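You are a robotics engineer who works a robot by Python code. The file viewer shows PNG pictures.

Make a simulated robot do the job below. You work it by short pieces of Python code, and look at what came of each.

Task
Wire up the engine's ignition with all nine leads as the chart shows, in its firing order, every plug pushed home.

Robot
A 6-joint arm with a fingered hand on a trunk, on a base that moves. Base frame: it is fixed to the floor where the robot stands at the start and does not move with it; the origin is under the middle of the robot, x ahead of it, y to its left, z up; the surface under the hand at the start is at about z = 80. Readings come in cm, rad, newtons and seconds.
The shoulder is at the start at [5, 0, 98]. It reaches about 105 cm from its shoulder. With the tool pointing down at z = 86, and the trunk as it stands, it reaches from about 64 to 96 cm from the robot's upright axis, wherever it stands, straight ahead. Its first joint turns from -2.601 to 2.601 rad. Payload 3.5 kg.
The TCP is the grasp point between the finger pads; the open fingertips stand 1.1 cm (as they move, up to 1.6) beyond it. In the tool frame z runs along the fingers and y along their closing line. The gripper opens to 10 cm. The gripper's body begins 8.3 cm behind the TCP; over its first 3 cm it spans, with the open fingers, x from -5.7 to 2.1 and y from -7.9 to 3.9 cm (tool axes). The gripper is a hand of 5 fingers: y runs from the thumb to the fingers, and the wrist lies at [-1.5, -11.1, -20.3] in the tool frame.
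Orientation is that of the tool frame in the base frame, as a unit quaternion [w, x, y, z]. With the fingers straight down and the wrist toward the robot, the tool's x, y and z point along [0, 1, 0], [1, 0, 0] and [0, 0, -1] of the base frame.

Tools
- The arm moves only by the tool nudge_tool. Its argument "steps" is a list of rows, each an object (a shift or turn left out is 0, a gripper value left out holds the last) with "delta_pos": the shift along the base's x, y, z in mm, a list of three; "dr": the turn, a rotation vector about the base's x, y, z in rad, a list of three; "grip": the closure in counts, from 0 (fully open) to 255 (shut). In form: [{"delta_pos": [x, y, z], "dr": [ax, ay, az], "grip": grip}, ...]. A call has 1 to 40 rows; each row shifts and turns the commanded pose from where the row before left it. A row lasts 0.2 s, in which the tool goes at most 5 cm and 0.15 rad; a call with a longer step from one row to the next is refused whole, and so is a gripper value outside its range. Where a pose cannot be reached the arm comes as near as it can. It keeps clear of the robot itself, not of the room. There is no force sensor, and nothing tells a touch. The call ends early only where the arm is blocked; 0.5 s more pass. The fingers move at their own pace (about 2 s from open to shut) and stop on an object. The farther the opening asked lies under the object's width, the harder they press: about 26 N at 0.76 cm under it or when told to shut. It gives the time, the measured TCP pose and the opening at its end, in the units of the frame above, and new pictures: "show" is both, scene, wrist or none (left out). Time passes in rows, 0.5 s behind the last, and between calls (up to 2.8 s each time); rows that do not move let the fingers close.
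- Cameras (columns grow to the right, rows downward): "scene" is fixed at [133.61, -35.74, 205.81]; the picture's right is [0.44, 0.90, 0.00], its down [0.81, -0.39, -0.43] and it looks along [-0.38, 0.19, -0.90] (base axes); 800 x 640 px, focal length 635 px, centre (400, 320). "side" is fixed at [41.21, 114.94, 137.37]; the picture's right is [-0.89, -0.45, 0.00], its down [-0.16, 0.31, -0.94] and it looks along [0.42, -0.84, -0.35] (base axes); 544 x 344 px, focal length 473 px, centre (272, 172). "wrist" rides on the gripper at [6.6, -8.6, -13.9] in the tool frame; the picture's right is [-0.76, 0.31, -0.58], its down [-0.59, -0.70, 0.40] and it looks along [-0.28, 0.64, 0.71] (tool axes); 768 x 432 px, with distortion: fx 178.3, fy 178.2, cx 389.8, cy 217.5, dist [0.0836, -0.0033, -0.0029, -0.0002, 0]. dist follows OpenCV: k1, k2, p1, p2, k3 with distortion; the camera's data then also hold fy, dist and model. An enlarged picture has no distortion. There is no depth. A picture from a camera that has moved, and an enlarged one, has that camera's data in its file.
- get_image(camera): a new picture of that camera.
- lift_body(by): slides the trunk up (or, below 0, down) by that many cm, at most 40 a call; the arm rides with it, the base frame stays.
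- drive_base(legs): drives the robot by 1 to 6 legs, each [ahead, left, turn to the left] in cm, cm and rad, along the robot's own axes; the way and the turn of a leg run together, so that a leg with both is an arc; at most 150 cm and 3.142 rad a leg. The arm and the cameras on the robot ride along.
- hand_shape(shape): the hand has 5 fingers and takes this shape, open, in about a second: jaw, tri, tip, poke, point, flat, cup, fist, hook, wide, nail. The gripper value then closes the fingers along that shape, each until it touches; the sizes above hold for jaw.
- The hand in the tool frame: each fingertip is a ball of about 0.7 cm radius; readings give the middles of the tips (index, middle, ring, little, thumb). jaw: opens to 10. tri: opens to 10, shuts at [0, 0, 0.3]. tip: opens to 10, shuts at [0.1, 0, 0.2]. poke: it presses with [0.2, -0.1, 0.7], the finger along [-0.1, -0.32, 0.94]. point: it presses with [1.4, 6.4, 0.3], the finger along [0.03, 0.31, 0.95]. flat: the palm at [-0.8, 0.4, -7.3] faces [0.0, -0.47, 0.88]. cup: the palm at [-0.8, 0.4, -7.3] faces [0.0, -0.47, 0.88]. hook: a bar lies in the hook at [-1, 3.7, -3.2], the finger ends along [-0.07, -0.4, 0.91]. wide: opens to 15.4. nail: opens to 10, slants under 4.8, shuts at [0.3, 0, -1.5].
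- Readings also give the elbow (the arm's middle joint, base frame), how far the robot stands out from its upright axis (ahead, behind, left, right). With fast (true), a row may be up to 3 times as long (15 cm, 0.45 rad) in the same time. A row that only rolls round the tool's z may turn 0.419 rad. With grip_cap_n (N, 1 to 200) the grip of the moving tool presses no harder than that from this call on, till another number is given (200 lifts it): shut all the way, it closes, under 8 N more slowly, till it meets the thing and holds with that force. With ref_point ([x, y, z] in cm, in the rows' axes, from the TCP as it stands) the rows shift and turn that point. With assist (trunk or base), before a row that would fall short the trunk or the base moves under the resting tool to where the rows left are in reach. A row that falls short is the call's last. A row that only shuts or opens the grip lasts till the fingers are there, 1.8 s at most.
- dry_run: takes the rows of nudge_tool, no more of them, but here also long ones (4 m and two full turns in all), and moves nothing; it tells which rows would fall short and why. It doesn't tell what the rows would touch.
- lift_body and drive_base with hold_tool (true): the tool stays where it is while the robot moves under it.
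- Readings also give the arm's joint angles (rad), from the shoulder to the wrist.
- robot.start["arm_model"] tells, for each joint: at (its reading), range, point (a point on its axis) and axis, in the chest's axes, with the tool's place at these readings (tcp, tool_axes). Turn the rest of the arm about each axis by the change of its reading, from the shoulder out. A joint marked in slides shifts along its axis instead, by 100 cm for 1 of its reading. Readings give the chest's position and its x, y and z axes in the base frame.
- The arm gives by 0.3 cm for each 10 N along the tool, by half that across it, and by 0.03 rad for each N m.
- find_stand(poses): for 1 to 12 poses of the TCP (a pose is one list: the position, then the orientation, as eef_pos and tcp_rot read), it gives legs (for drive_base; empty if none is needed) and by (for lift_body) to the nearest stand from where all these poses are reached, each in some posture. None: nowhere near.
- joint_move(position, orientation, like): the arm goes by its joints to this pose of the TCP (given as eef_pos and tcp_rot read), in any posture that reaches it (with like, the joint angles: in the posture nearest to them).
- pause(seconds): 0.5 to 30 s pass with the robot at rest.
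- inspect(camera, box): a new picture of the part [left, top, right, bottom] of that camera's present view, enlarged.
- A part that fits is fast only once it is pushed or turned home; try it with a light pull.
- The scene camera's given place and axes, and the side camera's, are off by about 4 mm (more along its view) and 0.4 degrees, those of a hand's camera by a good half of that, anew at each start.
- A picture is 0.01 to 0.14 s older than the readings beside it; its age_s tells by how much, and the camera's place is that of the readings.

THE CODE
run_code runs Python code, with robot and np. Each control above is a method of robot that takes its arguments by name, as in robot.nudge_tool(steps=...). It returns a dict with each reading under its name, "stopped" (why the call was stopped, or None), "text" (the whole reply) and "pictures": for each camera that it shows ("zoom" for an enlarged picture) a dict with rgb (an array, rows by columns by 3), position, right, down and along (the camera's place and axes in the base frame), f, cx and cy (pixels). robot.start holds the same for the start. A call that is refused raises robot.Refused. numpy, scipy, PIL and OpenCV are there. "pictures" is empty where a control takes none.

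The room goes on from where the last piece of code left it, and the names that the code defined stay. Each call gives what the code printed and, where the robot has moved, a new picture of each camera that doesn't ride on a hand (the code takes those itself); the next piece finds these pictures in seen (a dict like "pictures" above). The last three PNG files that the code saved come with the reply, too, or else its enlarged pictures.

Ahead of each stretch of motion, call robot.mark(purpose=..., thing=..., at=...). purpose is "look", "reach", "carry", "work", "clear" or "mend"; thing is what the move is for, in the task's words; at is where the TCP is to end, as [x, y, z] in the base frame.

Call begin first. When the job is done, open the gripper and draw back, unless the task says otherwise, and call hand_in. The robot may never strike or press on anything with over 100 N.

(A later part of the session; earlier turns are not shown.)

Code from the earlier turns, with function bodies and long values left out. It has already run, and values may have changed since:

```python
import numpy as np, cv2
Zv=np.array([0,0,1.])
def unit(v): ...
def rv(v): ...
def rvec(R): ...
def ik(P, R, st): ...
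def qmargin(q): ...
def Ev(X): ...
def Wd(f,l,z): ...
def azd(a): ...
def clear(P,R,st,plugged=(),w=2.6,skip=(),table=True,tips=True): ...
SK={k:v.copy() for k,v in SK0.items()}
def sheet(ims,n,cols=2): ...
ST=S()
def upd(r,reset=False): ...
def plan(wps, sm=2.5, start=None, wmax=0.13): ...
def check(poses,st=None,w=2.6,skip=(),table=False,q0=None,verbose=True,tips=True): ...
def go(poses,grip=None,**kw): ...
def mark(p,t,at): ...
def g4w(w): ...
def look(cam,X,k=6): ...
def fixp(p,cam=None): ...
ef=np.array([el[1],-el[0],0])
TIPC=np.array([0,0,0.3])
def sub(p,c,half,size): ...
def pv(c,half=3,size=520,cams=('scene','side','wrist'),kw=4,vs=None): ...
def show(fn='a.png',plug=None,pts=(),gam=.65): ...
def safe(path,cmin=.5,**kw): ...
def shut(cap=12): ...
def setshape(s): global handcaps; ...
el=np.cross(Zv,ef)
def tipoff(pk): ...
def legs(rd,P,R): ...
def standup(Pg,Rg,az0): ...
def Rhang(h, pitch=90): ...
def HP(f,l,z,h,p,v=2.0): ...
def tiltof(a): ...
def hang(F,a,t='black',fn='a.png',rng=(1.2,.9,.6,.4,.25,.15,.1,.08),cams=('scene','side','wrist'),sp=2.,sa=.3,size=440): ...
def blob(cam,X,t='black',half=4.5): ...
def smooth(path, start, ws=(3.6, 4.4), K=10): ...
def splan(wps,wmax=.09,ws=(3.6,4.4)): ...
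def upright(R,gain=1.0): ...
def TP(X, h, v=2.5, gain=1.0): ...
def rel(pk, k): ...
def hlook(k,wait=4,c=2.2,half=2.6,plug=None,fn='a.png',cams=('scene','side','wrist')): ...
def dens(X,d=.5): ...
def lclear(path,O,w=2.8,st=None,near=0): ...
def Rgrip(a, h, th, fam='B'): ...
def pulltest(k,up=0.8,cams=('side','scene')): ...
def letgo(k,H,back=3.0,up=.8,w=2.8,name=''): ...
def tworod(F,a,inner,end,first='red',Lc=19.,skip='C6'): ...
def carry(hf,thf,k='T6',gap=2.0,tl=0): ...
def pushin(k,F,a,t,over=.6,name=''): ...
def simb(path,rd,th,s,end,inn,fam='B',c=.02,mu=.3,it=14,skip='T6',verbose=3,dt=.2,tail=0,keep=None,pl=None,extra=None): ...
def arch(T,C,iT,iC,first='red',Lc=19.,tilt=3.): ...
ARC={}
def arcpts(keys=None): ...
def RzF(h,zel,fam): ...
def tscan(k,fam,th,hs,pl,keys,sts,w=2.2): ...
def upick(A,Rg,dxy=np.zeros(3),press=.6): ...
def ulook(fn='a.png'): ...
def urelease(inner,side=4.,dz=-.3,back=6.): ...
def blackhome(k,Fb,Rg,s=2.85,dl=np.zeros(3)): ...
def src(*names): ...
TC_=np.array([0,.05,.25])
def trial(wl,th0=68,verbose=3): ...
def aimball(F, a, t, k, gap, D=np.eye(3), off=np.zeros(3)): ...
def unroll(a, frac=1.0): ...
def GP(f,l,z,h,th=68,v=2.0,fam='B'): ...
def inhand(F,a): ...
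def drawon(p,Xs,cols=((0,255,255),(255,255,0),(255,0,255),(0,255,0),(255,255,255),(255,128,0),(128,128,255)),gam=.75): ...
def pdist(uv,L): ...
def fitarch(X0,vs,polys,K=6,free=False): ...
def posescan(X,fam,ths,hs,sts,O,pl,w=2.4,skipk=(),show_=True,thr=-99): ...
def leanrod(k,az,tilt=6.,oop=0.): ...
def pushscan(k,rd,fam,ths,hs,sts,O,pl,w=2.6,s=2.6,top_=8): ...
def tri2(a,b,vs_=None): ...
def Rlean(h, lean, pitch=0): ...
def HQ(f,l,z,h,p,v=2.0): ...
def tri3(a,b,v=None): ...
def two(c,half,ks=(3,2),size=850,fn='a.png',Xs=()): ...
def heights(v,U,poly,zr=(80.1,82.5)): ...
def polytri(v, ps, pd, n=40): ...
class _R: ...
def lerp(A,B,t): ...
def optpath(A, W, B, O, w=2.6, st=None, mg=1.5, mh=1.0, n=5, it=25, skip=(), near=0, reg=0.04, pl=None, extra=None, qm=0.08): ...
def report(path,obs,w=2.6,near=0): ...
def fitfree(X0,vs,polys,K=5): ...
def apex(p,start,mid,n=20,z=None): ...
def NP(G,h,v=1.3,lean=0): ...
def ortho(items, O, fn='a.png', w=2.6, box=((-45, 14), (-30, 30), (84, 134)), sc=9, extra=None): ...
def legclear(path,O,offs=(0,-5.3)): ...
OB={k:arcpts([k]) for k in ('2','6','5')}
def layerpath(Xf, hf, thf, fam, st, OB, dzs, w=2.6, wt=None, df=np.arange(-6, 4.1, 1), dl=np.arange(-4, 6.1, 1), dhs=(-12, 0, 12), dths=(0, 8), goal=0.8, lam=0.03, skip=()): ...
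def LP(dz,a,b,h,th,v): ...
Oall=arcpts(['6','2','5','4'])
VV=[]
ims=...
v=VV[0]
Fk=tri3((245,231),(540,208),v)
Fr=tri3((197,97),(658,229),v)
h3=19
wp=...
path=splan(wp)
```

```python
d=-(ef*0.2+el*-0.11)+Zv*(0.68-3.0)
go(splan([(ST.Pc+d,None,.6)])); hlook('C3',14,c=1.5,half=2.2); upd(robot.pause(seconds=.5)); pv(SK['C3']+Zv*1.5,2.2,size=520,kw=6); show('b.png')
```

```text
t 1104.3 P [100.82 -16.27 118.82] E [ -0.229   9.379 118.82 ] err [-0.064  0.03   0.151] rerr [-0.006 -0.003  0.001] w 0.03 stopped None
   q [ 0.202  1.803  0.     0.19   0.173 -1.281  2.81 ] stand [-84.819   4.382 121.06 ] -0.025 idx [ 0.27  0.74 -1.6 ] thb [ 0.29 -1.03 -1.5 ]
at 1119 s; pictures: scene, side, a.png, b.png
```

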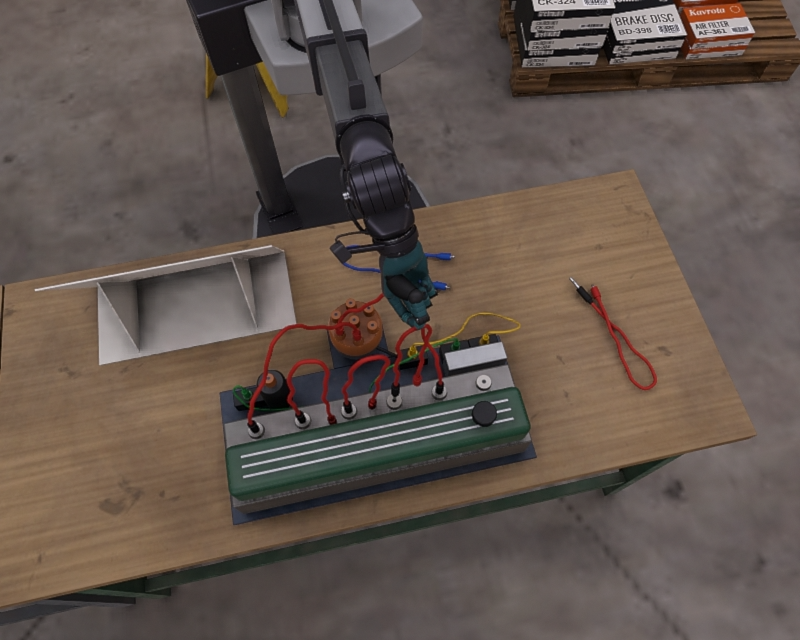

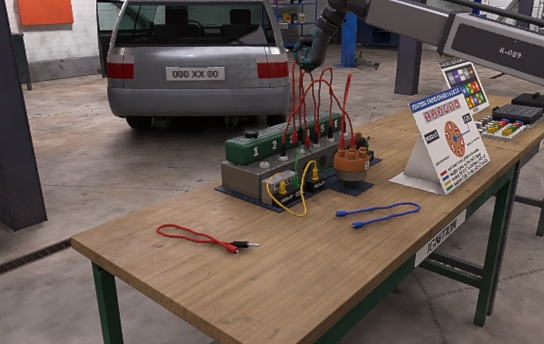

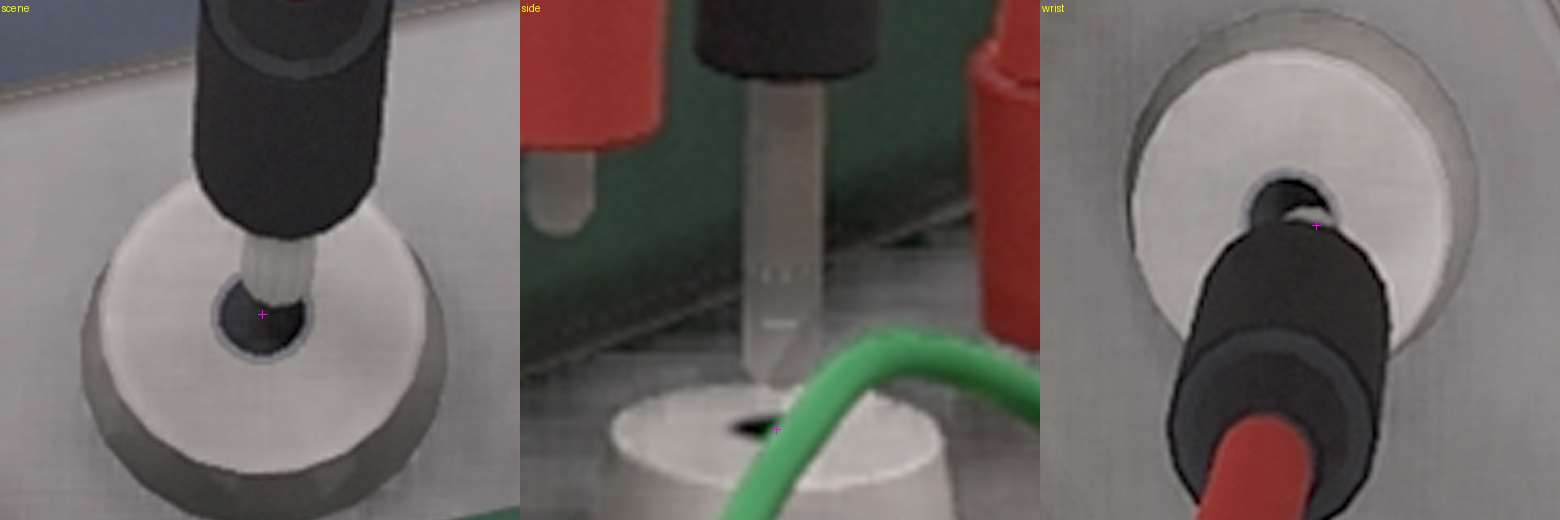

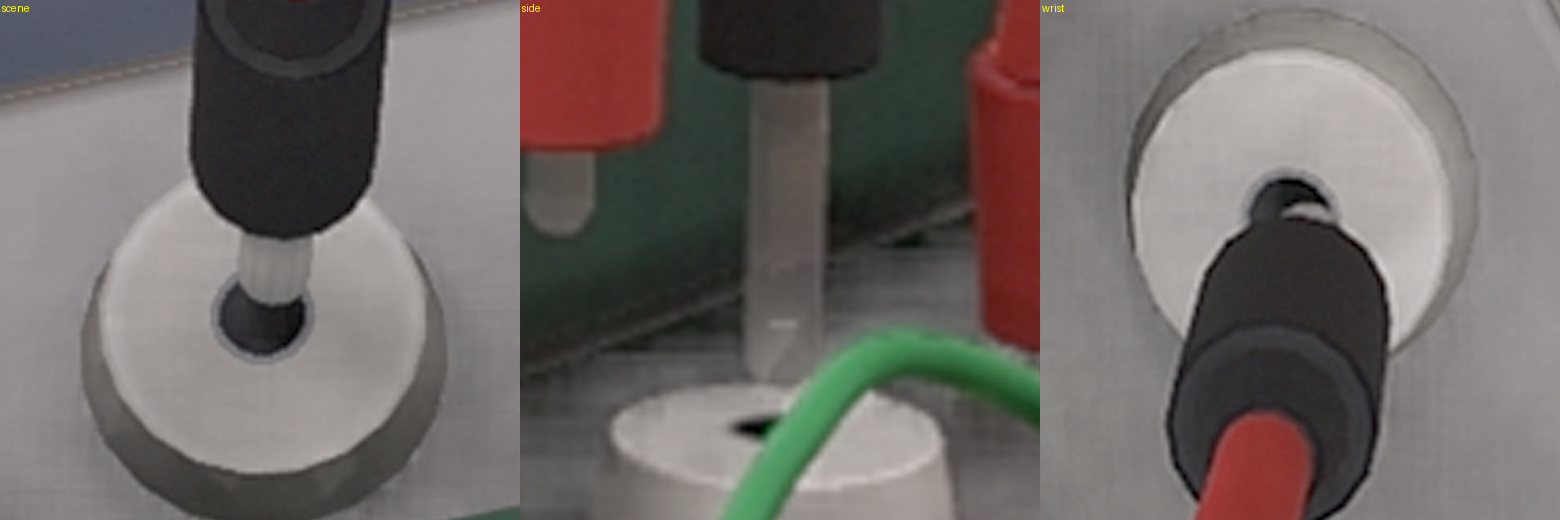

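```python
Y=rel([((276,272),(262,314)),((784,355),(777,428)),((1303,243),(1291,215))],'C3')
d=SK['C3']-Y; d[2]=0; print(d)
if np.linalg.norm(d)<.3:
    mark('work','black plug into cylinder 3',ST.Pc+d-Zv*1.7)
    go(splan([(ST.Pc+d-Zv*.1,None,.1)]));
    go(plan([(ST.Pc-Zv*1.6,None,.5)],sm=1.5)); hlook('C3',1,c=2.5,half=3.4)
```

```text
rel f,l,z [-0.12  0.15  0.71] resid [0.01, 0.04, 0.03]
[ 0.085 -0.173  0.   ]
t 1121.2 P [100.88 -16.49 118.56] E [ -0.119   9.179 118.56 ] err [-0.089 -0.017 -0.009] rerr [-0.006 -0.003  0.001] w 0.03 stopped None
   q [ 0.206  1.801  0.     0.19   0.175 -1.279  2.806] stand [-84.819   4.382 121.06 ] -0.025 idx [ 0.27  0.74 -1.6 ] thb [ 0.29 -1.03 -1.5 ]
t 1122.8 P [100.8  -16.24 116.9 ] E [ -0.256   9.403 116.9  ] err [-0.169  0.233 -0.069] rerr [-0.006 -0.003  0.001] w 0.03 stopped None
   q [ 0.204  1.777  0.     0.188  0.175 -1.255  2.803] stand [-84.819   4.382 121.06 ] -0.025 idx [ 0.27  0.74 -1.6 ] thb [ 0.29 -1.03 -1.5 ]
at 1124 s; pictures: scene, side, a.png
```

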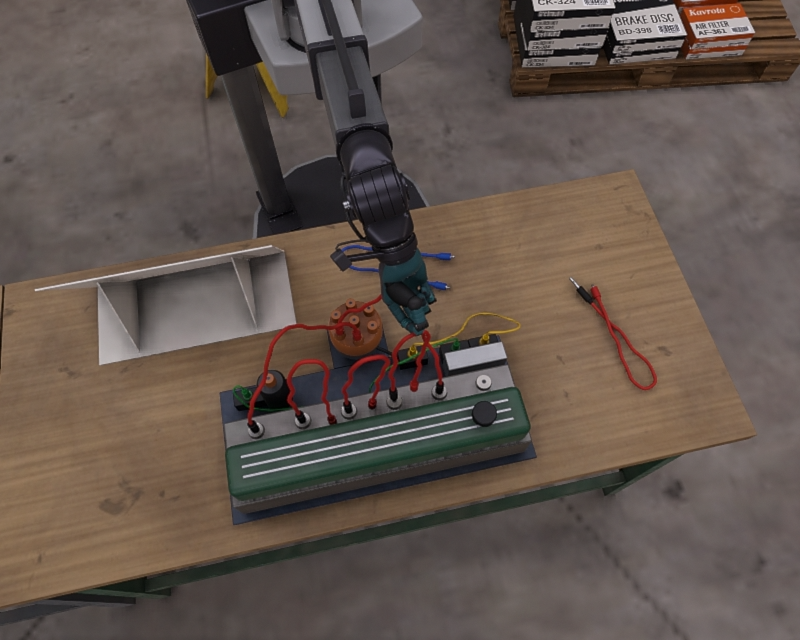

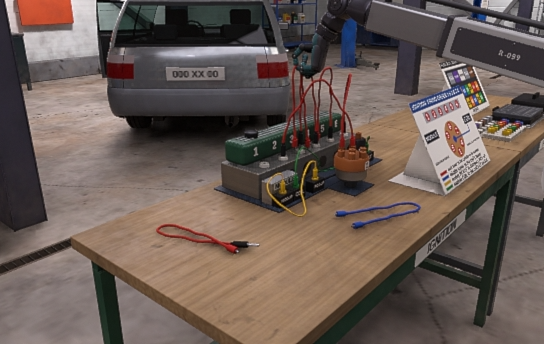

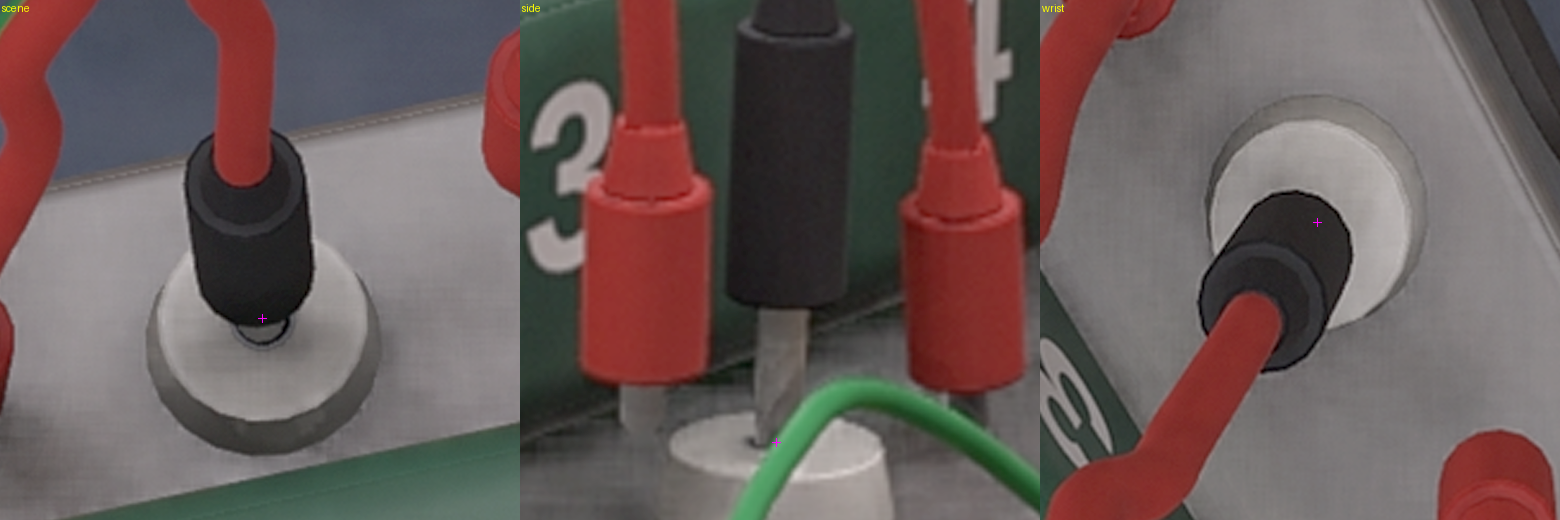

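```python
z=ST.Rc[:,2]; P1=ST.Pc+azd(100)*2.6-Zv*.4; P2=P1-azd(h3)*3.4+Zv*.6
print(lclear([(P1,ST.Rc),(P2,ST.Rc)],Oall,3.0))
mark('clear','bend of the red lead',P2)
p1=splan([(P1,None,.9)],ws=(3.6,)); path=p1+[(P1,ST.Rc)]*2+plan([(P2,None,1.2)],start=(P1,ST.Rc),sm=2)
if safe(path,.5,w=3,table=True) and lclear(path,Oall,3.0)[0]>.2:
    go(path,grip={len(p1)-1:g4w(3.0)}); upd(robot.pause(seconds=4))
    vs=two(Wd(0,7,102),15,ks=(3,3),size=950)
```

```text
(-0.5, 'idx', 1, [-9.3, 8.6, 113.9])
rows 14 clear (15.13, 'pC2', 'idx', 6) qmargin (np.float64(0.157), 8, array([ 0.17,  1.77,  0.  ,  0.18,  0.16, -1.25,  2.85])) jump 0.01 qend [ 0.18  1.79  0.    0.15  0.17 -1.27  2.83]
   self 6.01
at 1124 s; pictures: scene, side
```

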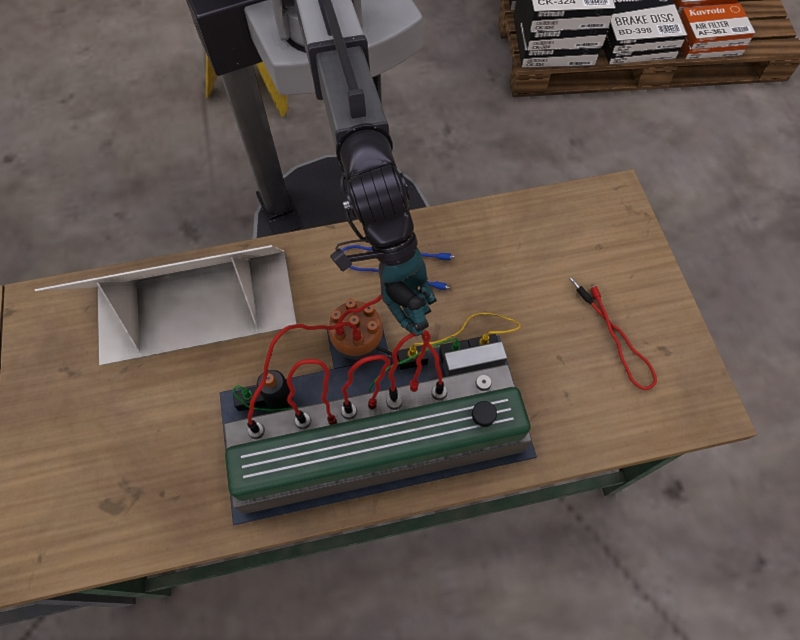

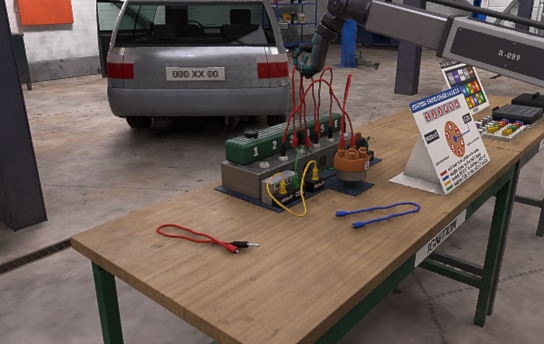

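```python
P2=P1-azd(h3)*2.0+Zv*.6; P3=P2-azd(h3)*.8+Zv*4
mark('clear','bend of the red lead',P3)
p1=splan([(P1,None,.9)],ws=(3.6,)); path=p1+[(P1,ST.Rc)]*2+plan([(P2,None,1.0),(P3,None,1.5)],start=(P1,ST.Rc),sm=2); print(lclear(path,Oall,3.0))
if safe(path,.5,w=3,table=True) and lclear(path,Oall,3.0)[0]>.2:
    go(path,grip={len(p1)-1:g4w(3.0)}); upd(robot.pause(seconds=4))
    vs=two(Wd(0,7,102),15,ks=(3,3),size=950)
```

```text
(0.5, 'idx', 11, [-8.6, 9.2, 113.5])
rows 16 clear (15.13, 'pC2', 'idx', 6) qmargin (np.float64(0.156), 15, array([ 0.18,  1.85,  0.  ,  0.17,  0.16, -1.32,  2.85])) jump 0.02 qend [ 0.18  1.85  0.    0.17  0.16 -1.32  2.85]
   self 5.95
t 1128.5 P [ 98.43 -14.19 121.45] E [ -3.04   10.842 121.45 ] err [ 0.088 -0.045  0.281] rerr [-0.006 -0.003  0.001] w 3.04 stopped None
   q [ 0.178  1.854  0.     0.169  0.157 -1.326  2.841] stand [-84.829   4.38  121.06 ] -0.025 idx [ 0.2   2.3  -1.38] thb [ 0.22 -2.23 -1.65]
at 1133 s; pictures: scene, side, a.png
```

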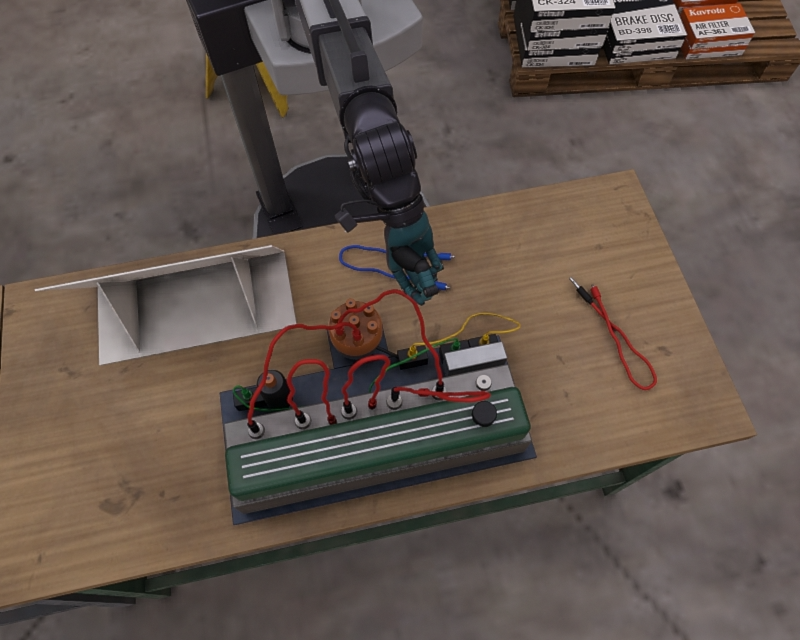

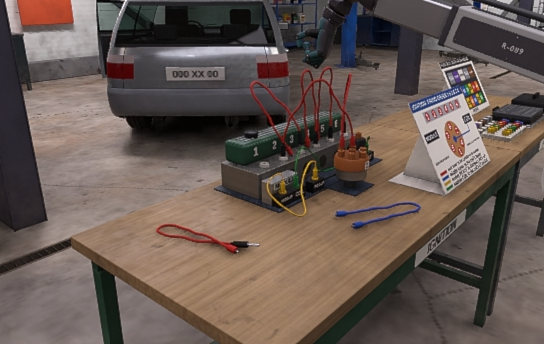

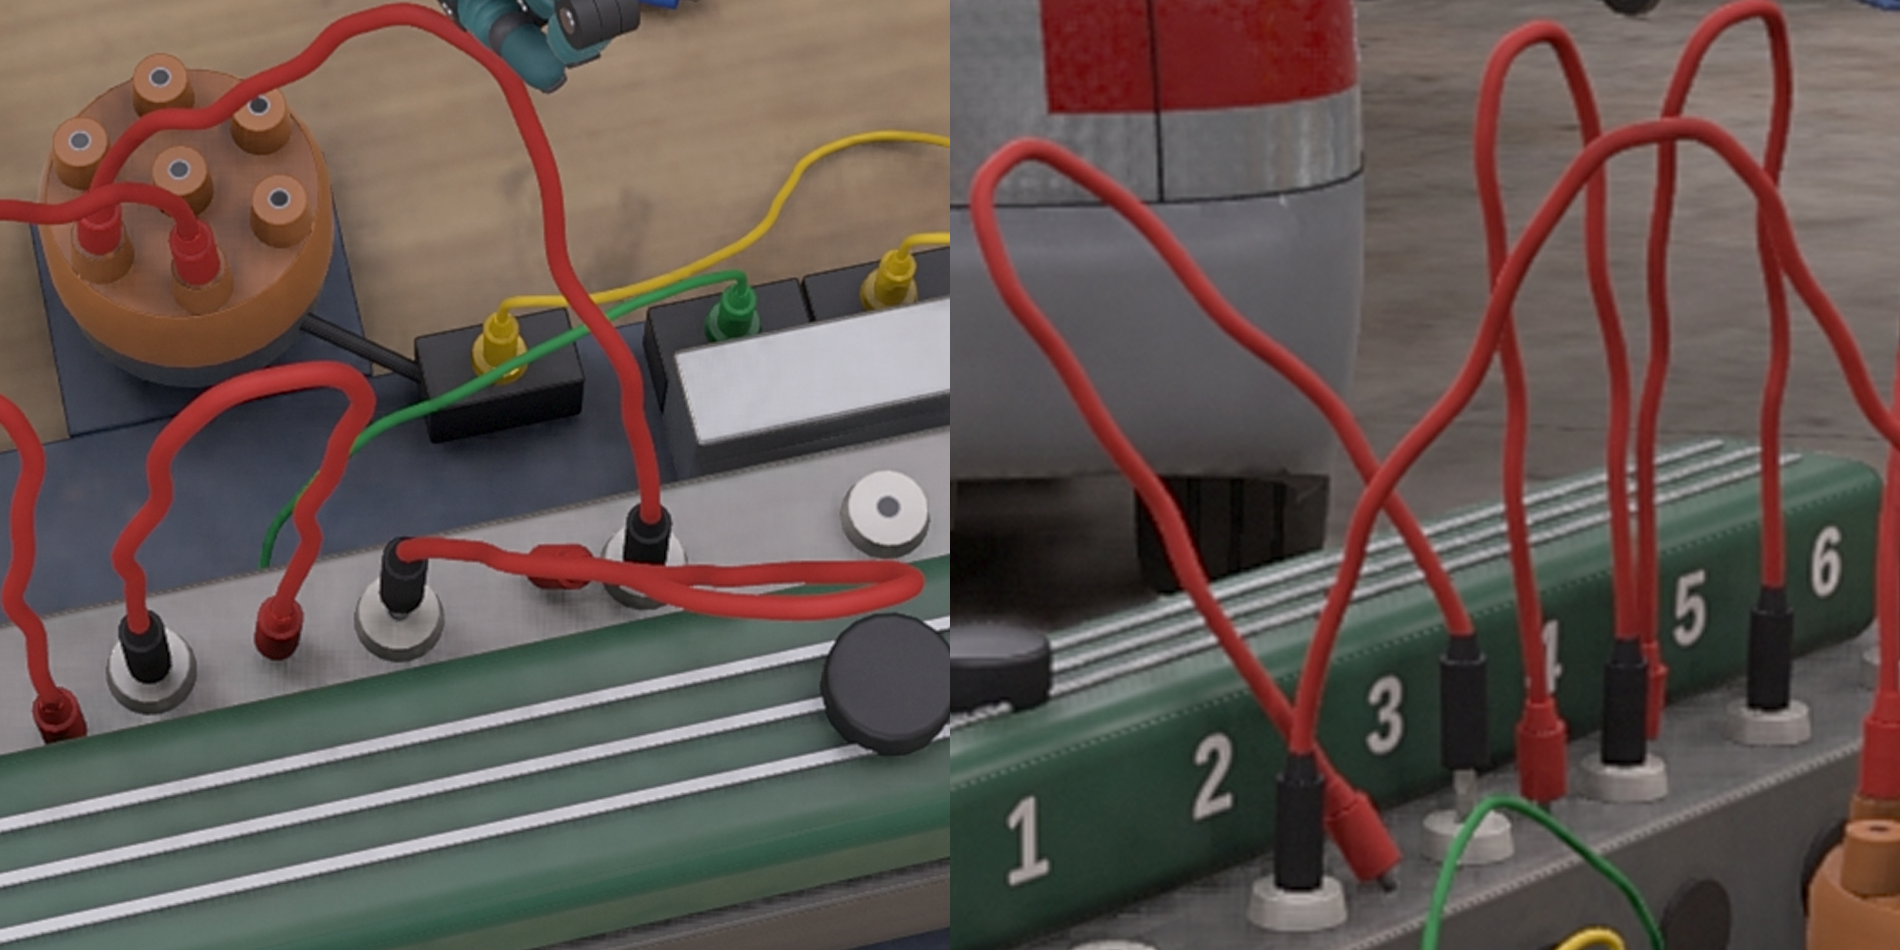

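```python
ps=[(405,550),(450,550),(500,562),(560,567),(620,577),(680,595),(760,606),(840,604),(890,594),(912,578),(890,570),(820,571),(740,575),(680,574),(620,570),(592,568)]
pd=[(1462,632),(1435,565),(1390,495),(1345,425),(1300,372),(1235,330),(1180,262),(1120,200),(1060,160),(1025,150),(992,170),(982,210),(1010,285),(1060,355),(1110,440),(1165,510),(1200,590),(1260,680),(1320,770)]
X3=polytri(vs,ps,pd,28); print(Ev(X3).round(1).tolist())
Fr3=tri3((545,567),(1376,864)); Tr3=tri3((528,568),(1390,886)); print(Ev(Fr3),Ev(Tr3))
ARC['3']=np.vstack([SK['C3']+Zv*1.95,SK['C3']+Zv*5,X3,Fr3,Tr3]); OB['3']=dens(ARC['3'][:-1])
setshape('tip')
Xf=SK['C3']+Zv*4.4
for th in (50,56,62):
  for h in (0,6,12,18,24):
    R=RzF(h,th,'B'); ps_=[(SK['C3']+Zv*z-R@TIPC,R) for z in (4.4,2.45)]
    c={k:lclear(ps_,OB[k],2.2)[:2] for k in ('2','4')}; c['3']=lclear(ps_,dens(ARC['3'][2:-1]),2.2)[:2]
    print(th,h,c,clear(*ps_[1],ST.st,ST.plugged,w=2.2,skip=('sC3',)),round(min(max(qmargin(x) for x in ik(P,R,ST.st)) for P,R in ps_),2))
```

```text
length 45.1
[[0.2, 4.8, 96.6], [0.8, 5.1, 98.1], [1.4, 5.6, 99.6], [2.1, 6.2, 101.0], [2.9, 6.7, 102.4], [3.6, 7.4, 103.7], [4.4, 8.2, 105.0], [5.1, 9.3, 105.9], [5.9, 10.2, 107.1], [6.8, 10.8, 108.4], [7.6, 11.6, 109.6], [8.4, 12.6, 110.7], [9.1, 13.8, 111.7], [9.5, 15.3, 112.1], [9.3, 16.8, 111.6], [8.7, 17.7, 110.4], [8.0, 17.6, 108.9], [7.3, 17.0, 107.4], [6.7, 16.4, 106.0], [6.1, 15.8, 104.6], [5.5, 15.1, 103.2], [4.9, 14.4, 101.8], [4.3, 13.8, 100.4], [3.7, 13.5, 98.8], [3.1, 12.9, 97.4], [2.4, 12.3, 96.0], [1.7, 11.7, 94.6], [1.0, 11.1, 93.2]]
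[[-0.425  9.72  89.847]] [[-0.718  9.25  89.061]]
50 0 {'2': (0.8, 'cam'), '4': (0.8, 'idx'), '3': (1.6, 'thb')} (2.21, 'cover', 'idx') 0.66
50 6 {'2': (0.3, 'cam'), '4': (0.6, 'idx'), '3': (1.6, 'thb')} (2.02, 'cover', 'idx') 0.7
50 12 {'2': (-0.1, 'cam'), '4': (0.4, 'idx'), '3': (1.6, 'idx')} (1.84, 'cover', 'idx') 0.69
50 18 {'2': (-0.4, 'cam'), '4': (0.1, 'idx'), '3': (1.6, 'idx')} (1.66, 'cover', 'idx') 0.69
50 24 {'2': (-0.6, 'cam'), '4': (-0.2, 'idx'), '3': (1.6, 'idx')} (1.48, 'cover', 'idx') 0.69
56 0 {'2': (0.5, 'fln'), '4': (0.7, 'idx'), '3': (1.6, 'thb')} (2.2, 'cover', 'idx') 0.61
56 6 {'2': (0.7, 'cam'), '4': (0.5, 'idx'), '3': (1.6, 'idx')} (2.01, 'cover', 'idx') 0.67
56 12 {'2': (0.2, 'cam'), '4': (0.2, 'idx'), '3': (1.6, 'idx')} (1.83, 'cover', 'idx') 0.72
56 18 {'2': (-0.4, 'cam'), '4': (-0.1, 'idx'), '3': (1.6, 'idx')} (1.65, 'cover', 'idx') 0.72
56 24 {'2': (-0.8, 'cam'), '4': (-0.4, 'idx'), '3': (1.5, 'idx')} (1.47, 'cover', 'idx') 0.71
62 0 {'2': (-1.0, 'fln'), '4': (0.5, 'idx'), '3': (1.4, 'mid')} (2.19, 'cover', 'idx') 0.53
62 6 {'2': (-0.4, 'fln'), '4': (0.2, 'idx'), '3': (1.5, 'mid')} (2.0, 'cover', 'idx') 0.59
62 12 {'2': (-0.1, 'cam'), '4': (-0.1, 'idx'), '3': (1.5, 'mid')} (1.82, 'cover', 'idx') 0.65
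62 18 {'2': (-0.3, 'cam'), '4': (-0.4, 'idx'), '3': (1.5, 'idx')} (1.64, 'cover', 'idx') 0.7
62 24 {'2': (-0.5, 'cam'), '4': (-0.6, 'idx'), '3': (1.5, 'idx')} (1.47, 'cover', 'idx') 0.74
at 1133 s; pictures: none, as the robot has not moved
```

```python
F=SK['C3']+Zv*1.97+ef*.07+el*.12; a=unit(-Zv-azd(60)*.05); Xf=F-a*2.45; h_,th_=4,58
Rf=Rgrip(a,h_,th_); R0_=RzF(h_,th_,'B')
pA=plan([(Wd(-10,11,122.5),rv(rvec(R0_@ST.Rc.T)*.25)@ST.Rc,2.6),(Wd(-19,11,119),rv(rvec(R0_@ST.Rc.T)*.8)@ST.Rc,2.6),(Wd(-21,10,110),R0_,2.4)],sm=2.5)
print({k:lclear(pA,O_,3) for k,O_ in OB.items()}); safe(pA,.5,w=3); print(lclear(pA[-1:],OB['2'],10))
wp2=[LP(6,-19.5,4.5,h_,th_,1.3),LP(2.5,-16.5,3.6,h_,th_,1.5),LP(1.2,-11,3.2,h_,th_,1.8),LP(.8,-6.5,2.0,h_,th_,1.5),LP(.4,-3,.4,h_,th_,1.2),(Xf-azd(h_)*.6+Zv*.15-Rf@TC_,Rf,.7)]
p2=plan(wp2,start=pA[-1],sm=2); print({k:lclear(p2,O_,2.8) for k,O_ in OB.items()},lclear(p2,dens(ARC['g']),2.8))
check(p2,w=2.8,q0=ik(*pA[-1],ST.st)[0],skip=('sC3',))
```

```text
{'2': (4.7, 'mid', 0, [-9.0, 8.9, 113.7]), '6': (14.9, 'idx', 15, [-11.9, -2.1, 100.8]), '5': (17.1, 'idx', 0, [-0.0, -6.8, 113.7]), '4': (9.3, 'idx', 0, [0.5, 3.2, 113.3]), '3': (14.1, 'idx', 0, [7.9, 11.9, 109.9])}
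rows 16 clear (13.54, 'pT6', 'idx', 15) qmargin (np.float64(0.036), 15, array([-0.1 ,  1.68,  0.  ,  0.01, -0.77, -1.38,  2.04])) jump 0.08 qend [-0.1   1.68  0.    0.01 -0.77 -1.38  2.04]
   self 5.97
(7.5, 'idx', 0, [-12.1, 3.0, 108.4])
{'2': (0.5, 'fln', 25, [-5.4, 10.6, 108.2]), '6': (2.8, 'plm', 20, [-12.5, -1.2, 99.1]), '5': (8.9, 'mid', 25, [1.7, -7.8, 96.6]), '4': (0.8, 'idx', 25, [0.3, 0.9, 96.6]), '3': (0.8, 'idx', 25, [0.0, 4.4, 94.9])} (1.4, 'thb', 17, [-6.9, 9.9, 92.8])
rows 26 clear (1.74, 'pT6', 'plm', 19) qmargin (np.float64(0.036), 0, array([-0.1 ,  1.67,  0.  ,  0.01, -0.77, -1.37,  2.04])) jump 0.03 qend [ 0.06  1.42  0.    0.2  -0.83 -1.11  2.09]
at 1133 s; pictures: scene, side
```

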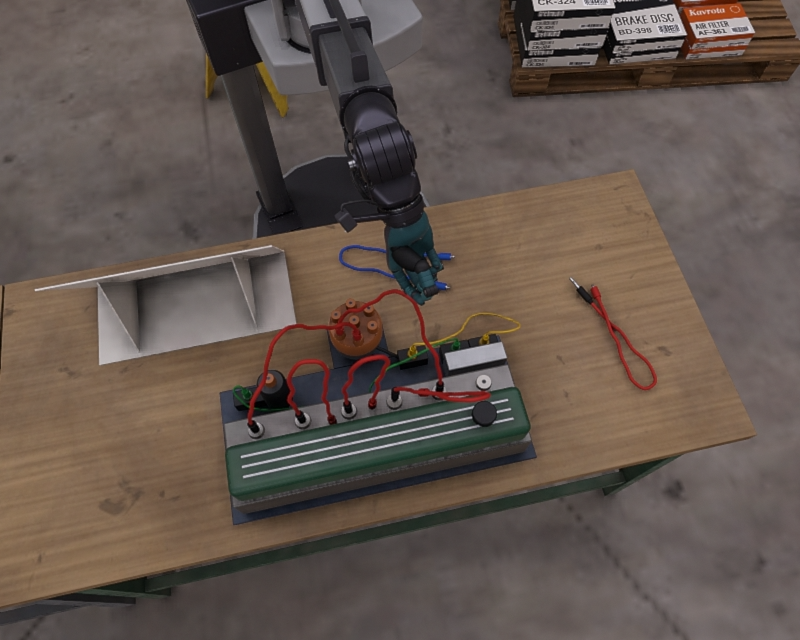

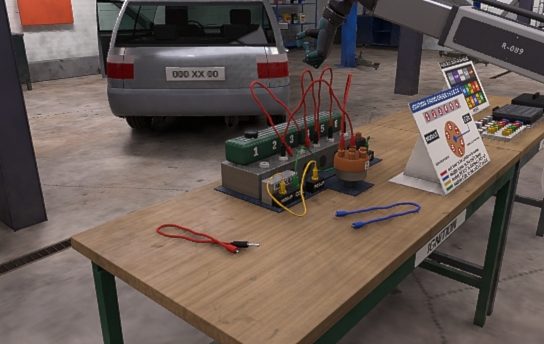

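```python
pA=plan([(Wd(-9,11,122.5),rv(rvec(R0_@ST.Rc.T)*.25)@ST.Rc,2.6),(Wd(-17.5,11,119),rv(rvec(R0_@ST.Rc.T)*.8)@ST.Rc,2.6),(Wd(-19.3,10.5,110),R0_,2.4)],sm=2.5)
if safe(pA,.5,w=3) and lclear(pA,OB['2'],3)[0]>1:
    mark('reach','black plug in cylinder 3',Xf-Rf@TC_); go(pA); upd(robot.hand_shape(shape='tip'))
    wp2=[LP(8,-18.6,5,h_,th_,1.1),LP(2.5,-16.3,3.6,h_,th_,1.4),LP(1.2,-11,3.2,h_,th_,1.8),LP(.8,-6.5,2.0,h_,th_,1.5),LP(.4,-3,.4,h_,th_,1.2),(Xf-azd(h_)*.7+Zv*.15-Rf@TC_,Rf,.7)]
    p2=plan(wp2,sm=2); print({k:lclear(p2,O_,2.8)[:2] for k,O_ in OB.items()})
    if safe(p2,.5,w=2.8,skip=('sC3',)):
        go(p2,grip={0:g4w(2.8)}); upd(robot.pause(seconds=.5))
        pv(SK['C3']+Zv*3.8,4.2,size=560,kw=6); show('a.png',plug=(F,a,'black'),pts=[ST.Pc+ST.Rc@ST.tips[0],ST.Pc+ST.Rc@ST.tips[4]])
```

```text
rows 16 clear (13.05, 'pT6', 'idx', 15) qmargin (np.float64(0.124), 15, array([-0.1 ,  1.68,  0.  ,  0.02, -0.77, -1.37,  2.04])) jump 0.08 qend [-0.1   1.68  0.    0.02 -0.77 -1.37  2.04]
   self 5.97
t 1136.1 P [ 82.38 -10.53 110.14] E [-19.5    10.644 110.14 ] err [-0.161  0.187  0.14 ] rerr [ 0.002 -0.003  0.005] w 3.04 stopped None
   q [-0.099  1.679  0.     0.024 -0.771 -1.374  2.035] stand [-84.865   4.402 121.06 ] -0.025 idx [ 0.2   2.3  -1.38] thb [ 0.22 -2.23 -1.65]
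{'2': (0.6, 'fln'), '6': (2.8, 'plm'), '5': (9.0, 'mid'), '4': (0.9, 'idx'), '3': (0.8, 'idx')}
rows 27 clear (1.73, 'pT6', 'plm', 20) qmargin (np.float64(0.122), 3, array([-0.09,  1.61,  0.  ,  0.02, -0.78, -1.32,  2.08])) jump 0.02 qend [ 0.06  1.42  0.    0.2  -0.83 -1.11  2.09]
   self 6.93
t 1142.9 P [ 99.11 -20.8   94.76] E [-0.831  4.575 94.76 ] err [-0.146 -0.02   0.071] rerr [ 0.006 -0.001  0.005] w 2.83 stopped None
   q [ 0.063  1.424  0.     0.202 -0.822 -1.105  2.082] stand [-84.821   4.392 121.06 ] -0.025 idx [0.02 1.94 0.42] thb [-0.05 -2.18  0.36]
at 1143 s; pictures: scene, side, a.png
```

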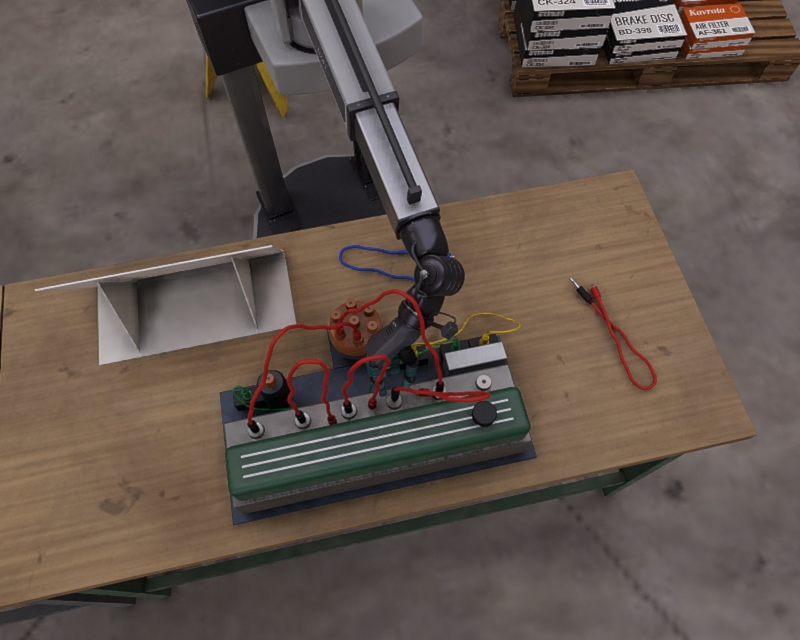

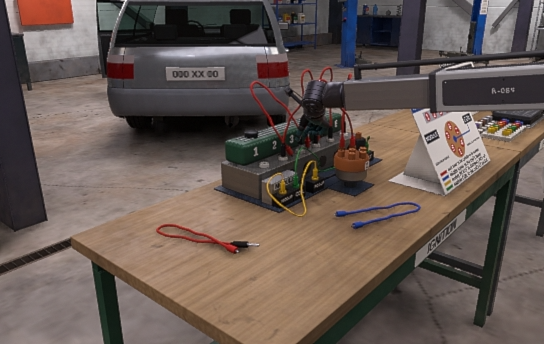

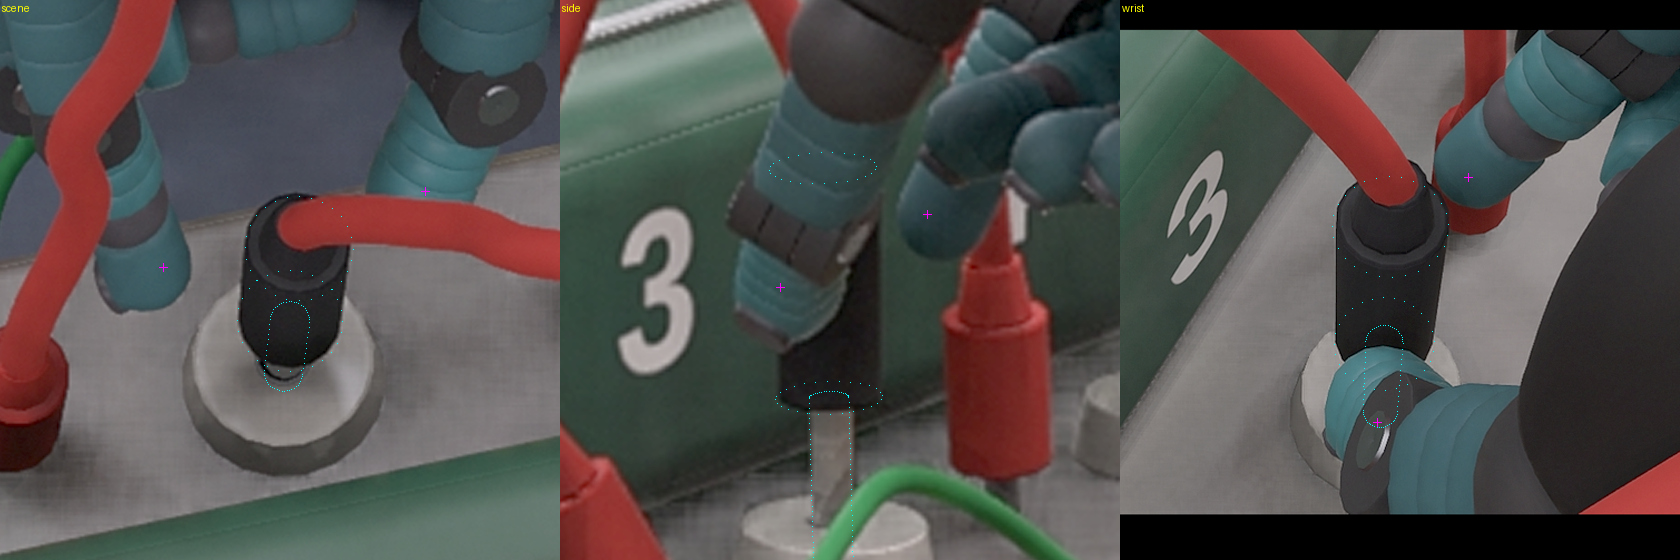

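```python
off=tipoff({0:[(145,264),(941,214)],4:[(418,175),(792,293)]}); print(off@ef,off@el,off[2])
off=np.array([off[0],off[1],0])*.9
Pg=Xf-Rf@np.array([0,.22,.25])-off
go(plan([(Pg,Rf,.4)],sm=1.5))
pv(SK['C3']+Zv*4.2,3.2,size=560,kw=6); show('a.png',plug=(F,a,'black'))
```

```text
0 [0.01, 0.01] [-0.16  -0.207 -0.035]
4 [0.04, 0.04] [-0.25   0.033 -0.047]
-0.17866979889339812 -0.13277237094961625 -0.04074202705042751
t 1144.6 P [100.09 -20.64  94.62] E [ 0.084  4.959 94.62 ] err [-0.069  0.01   0.089] rerr [ 0.006 -0.001  0.005] w 2.83 stopped None
   q [ 0.061  1.422  0.     0.213 -0.824 -1.105  2.086] stand [-84.821   4.392 121.06 ] -0.025 idx [0.02 1.94 0.42] thb [-0.05 -2.18  0.36]
at 1145 s; pictures: scene, side, a.png
```

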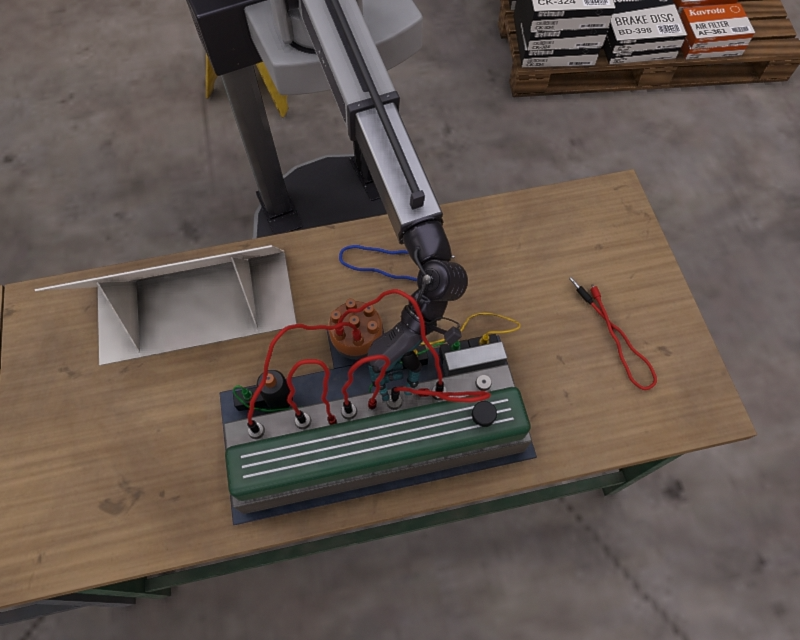

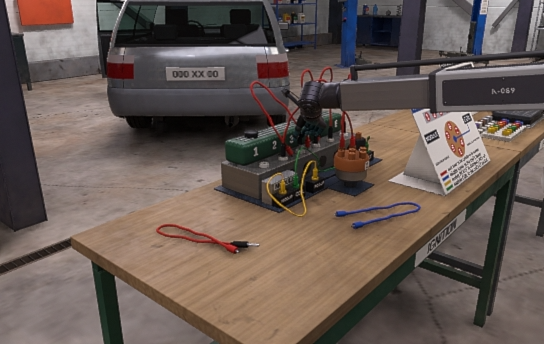

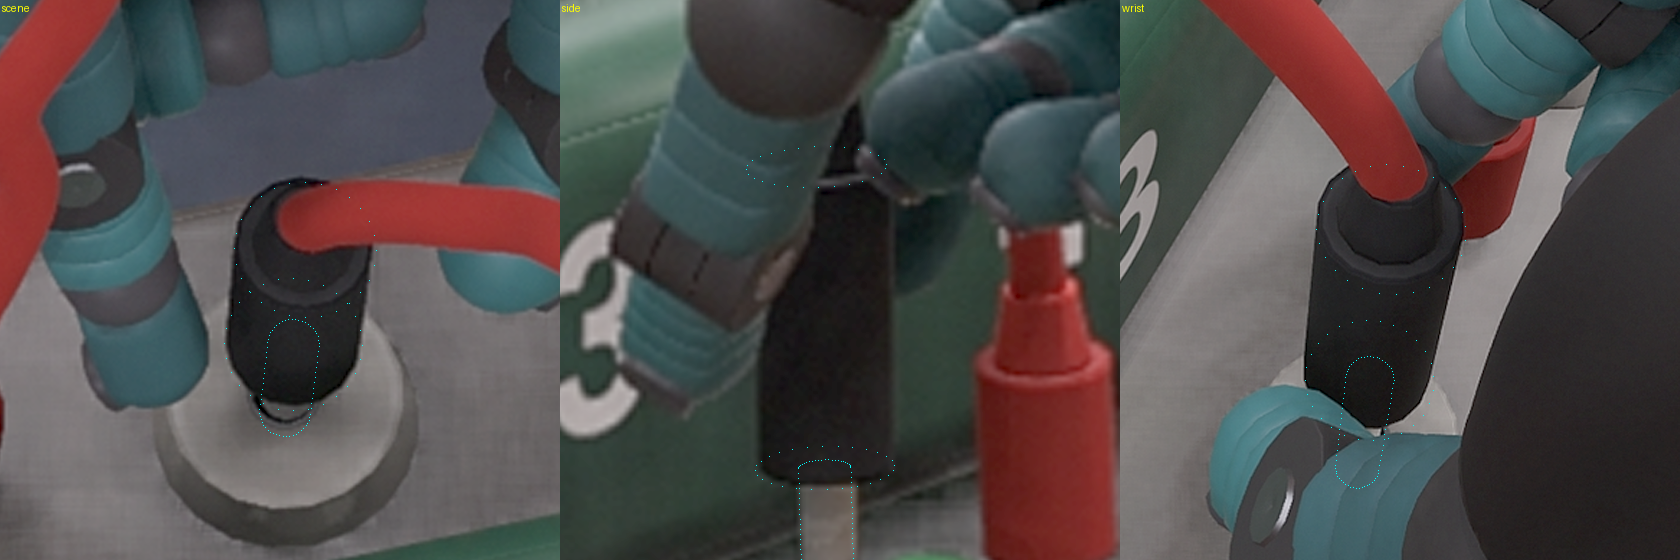

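```python
go(plan([(ST.Pc-azd(h_)*.13,None,.3)],sm=1)); shut(10); shut(200)
pv(SK['C3']+Zv*3.2,3.6,size=560,kw=6); show('a.png',plug=(SK['C3']+Zv*1.97,-Zv,'black'))
```

```text
t 1145.2 P [100.13 -20.76  94.53] E [ 0.151  4.852 94.53 ] err [ 0.099 -0.132 -0.001] rerr [ 0.006 -0.001  0.005] w 2.83 stopped None
   q [ 0.061  1.422  0.     0.211 -0.824 -1.105  2.086] stand [-84.812   4.394 121.06 ] -0.025 idx [0.02 1.94 0.42] thb [-0.05 -2.18  0.36]
t 1146.9 P [100.13 -20.75  94.54] E [ 0.149  4.862 94.54 ] err [ 0.099 -0.122  0.009] rerr [ 0.006 -0.001  0.005] w 1.25 stopped None
   q [ 0.061  1.422  0.     0.211 -0.824 -1.105  2.086] stand [-84.824   4.401 121.06 ] -0.025 idx [0.   1.52 0.36] thb [ 0.   -1.07  0.23]
t 1148.0 P [100.14 -20.73  94.53] E [ 0.154  4.884 94.53 ] err [ 0.109 -0.102 -0.001] rerr [ 0.007 -0.001  0.003] w 1.38 stopped None
   q [ 0.061  1.422  0.     0.211 -0.822 -1.105  2.086] stand [-84.814   4.404 121.06 ] -0.025 idx [0.11 1.24 0.38] thb [ 0.   -0.88  0.22]
at 1148 s; pictures: scene, side, a.png
```

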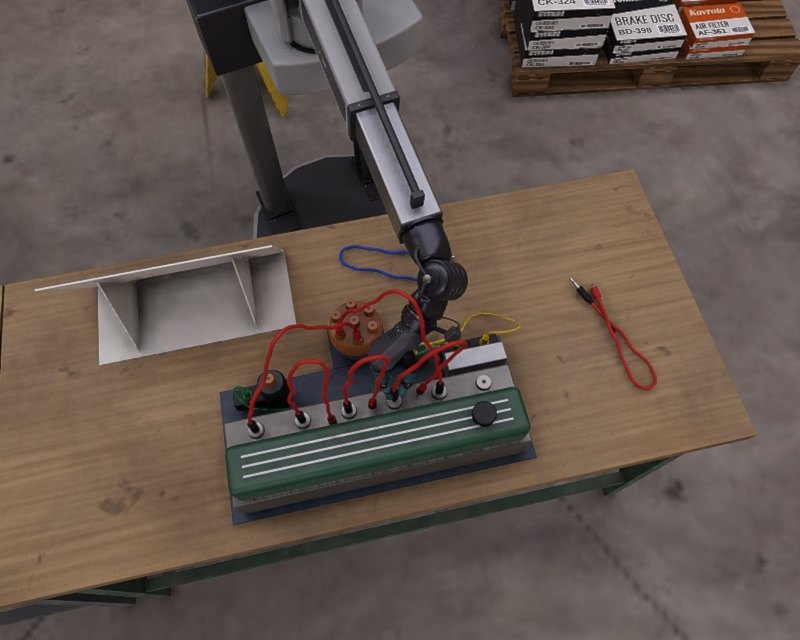

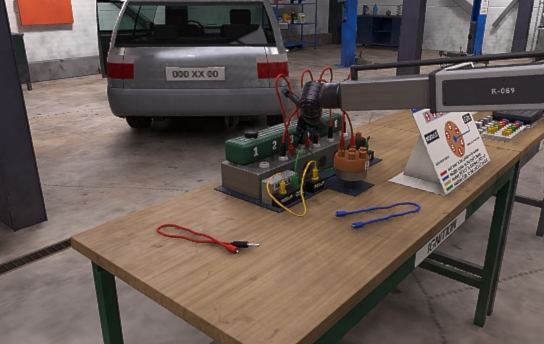

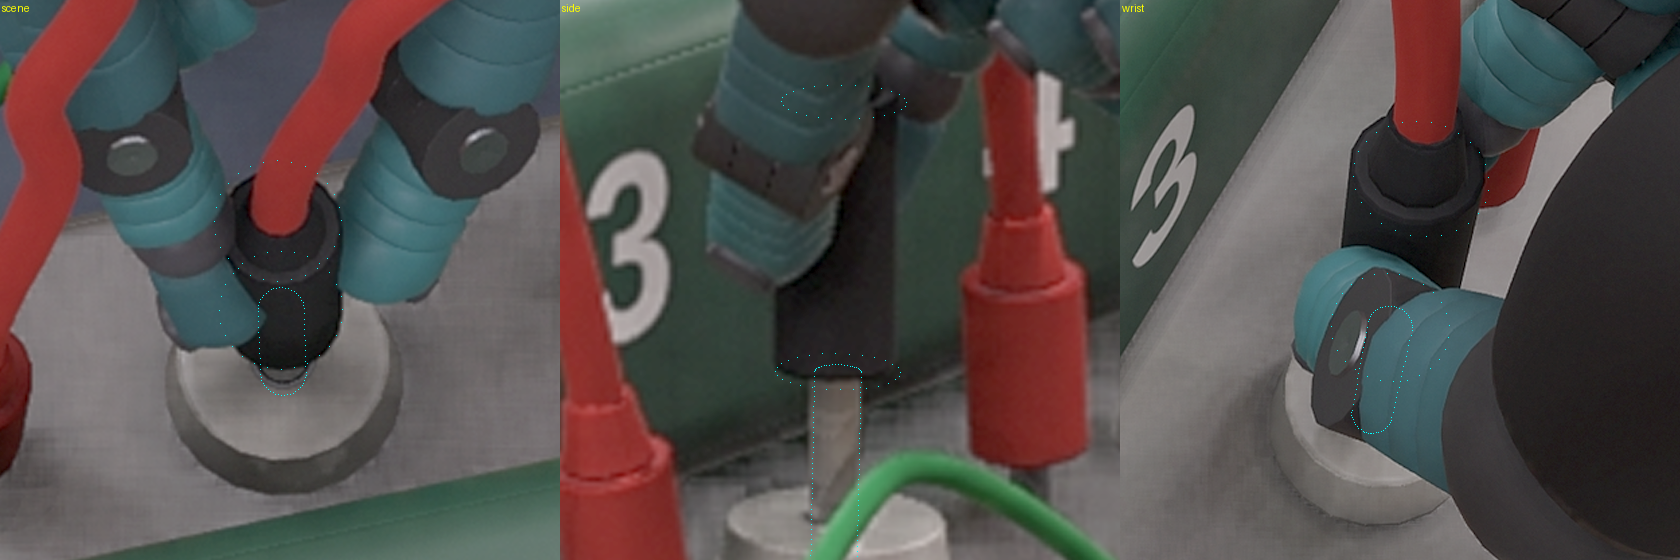

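```python
Pn=ST.Pc-Zv*(1.97+.8)-azd(30)*.08; mark('work','black plug into cylinder 3',Pn)
go(plan([(Pn,None,.4)],sm=1.5))
pv(SK['C3']+Zv*1.6,3.0,size=560,kw=6); show('a.png',plug=(SK['C3'],-Zv,'black'))
```

```text
t 1150.0 P [ 99.87 -20.63  92.35] E [-0.132  4.918 92.35 ] err [-0.084  0.021  0.589] rerr [ 0.003 -0.005  0.006] w 0.66 stopped None
   q [ 0.059  1.388  0.     0.215 -0.84  -1.079  2.117] stand [-84.933   4.385 121.08 ] -0.025 idx [0.11 1.24 0.38] thb [ 0.26 -0.78  0.21]
at 1150 s; pictures: scene, side, a.png
```

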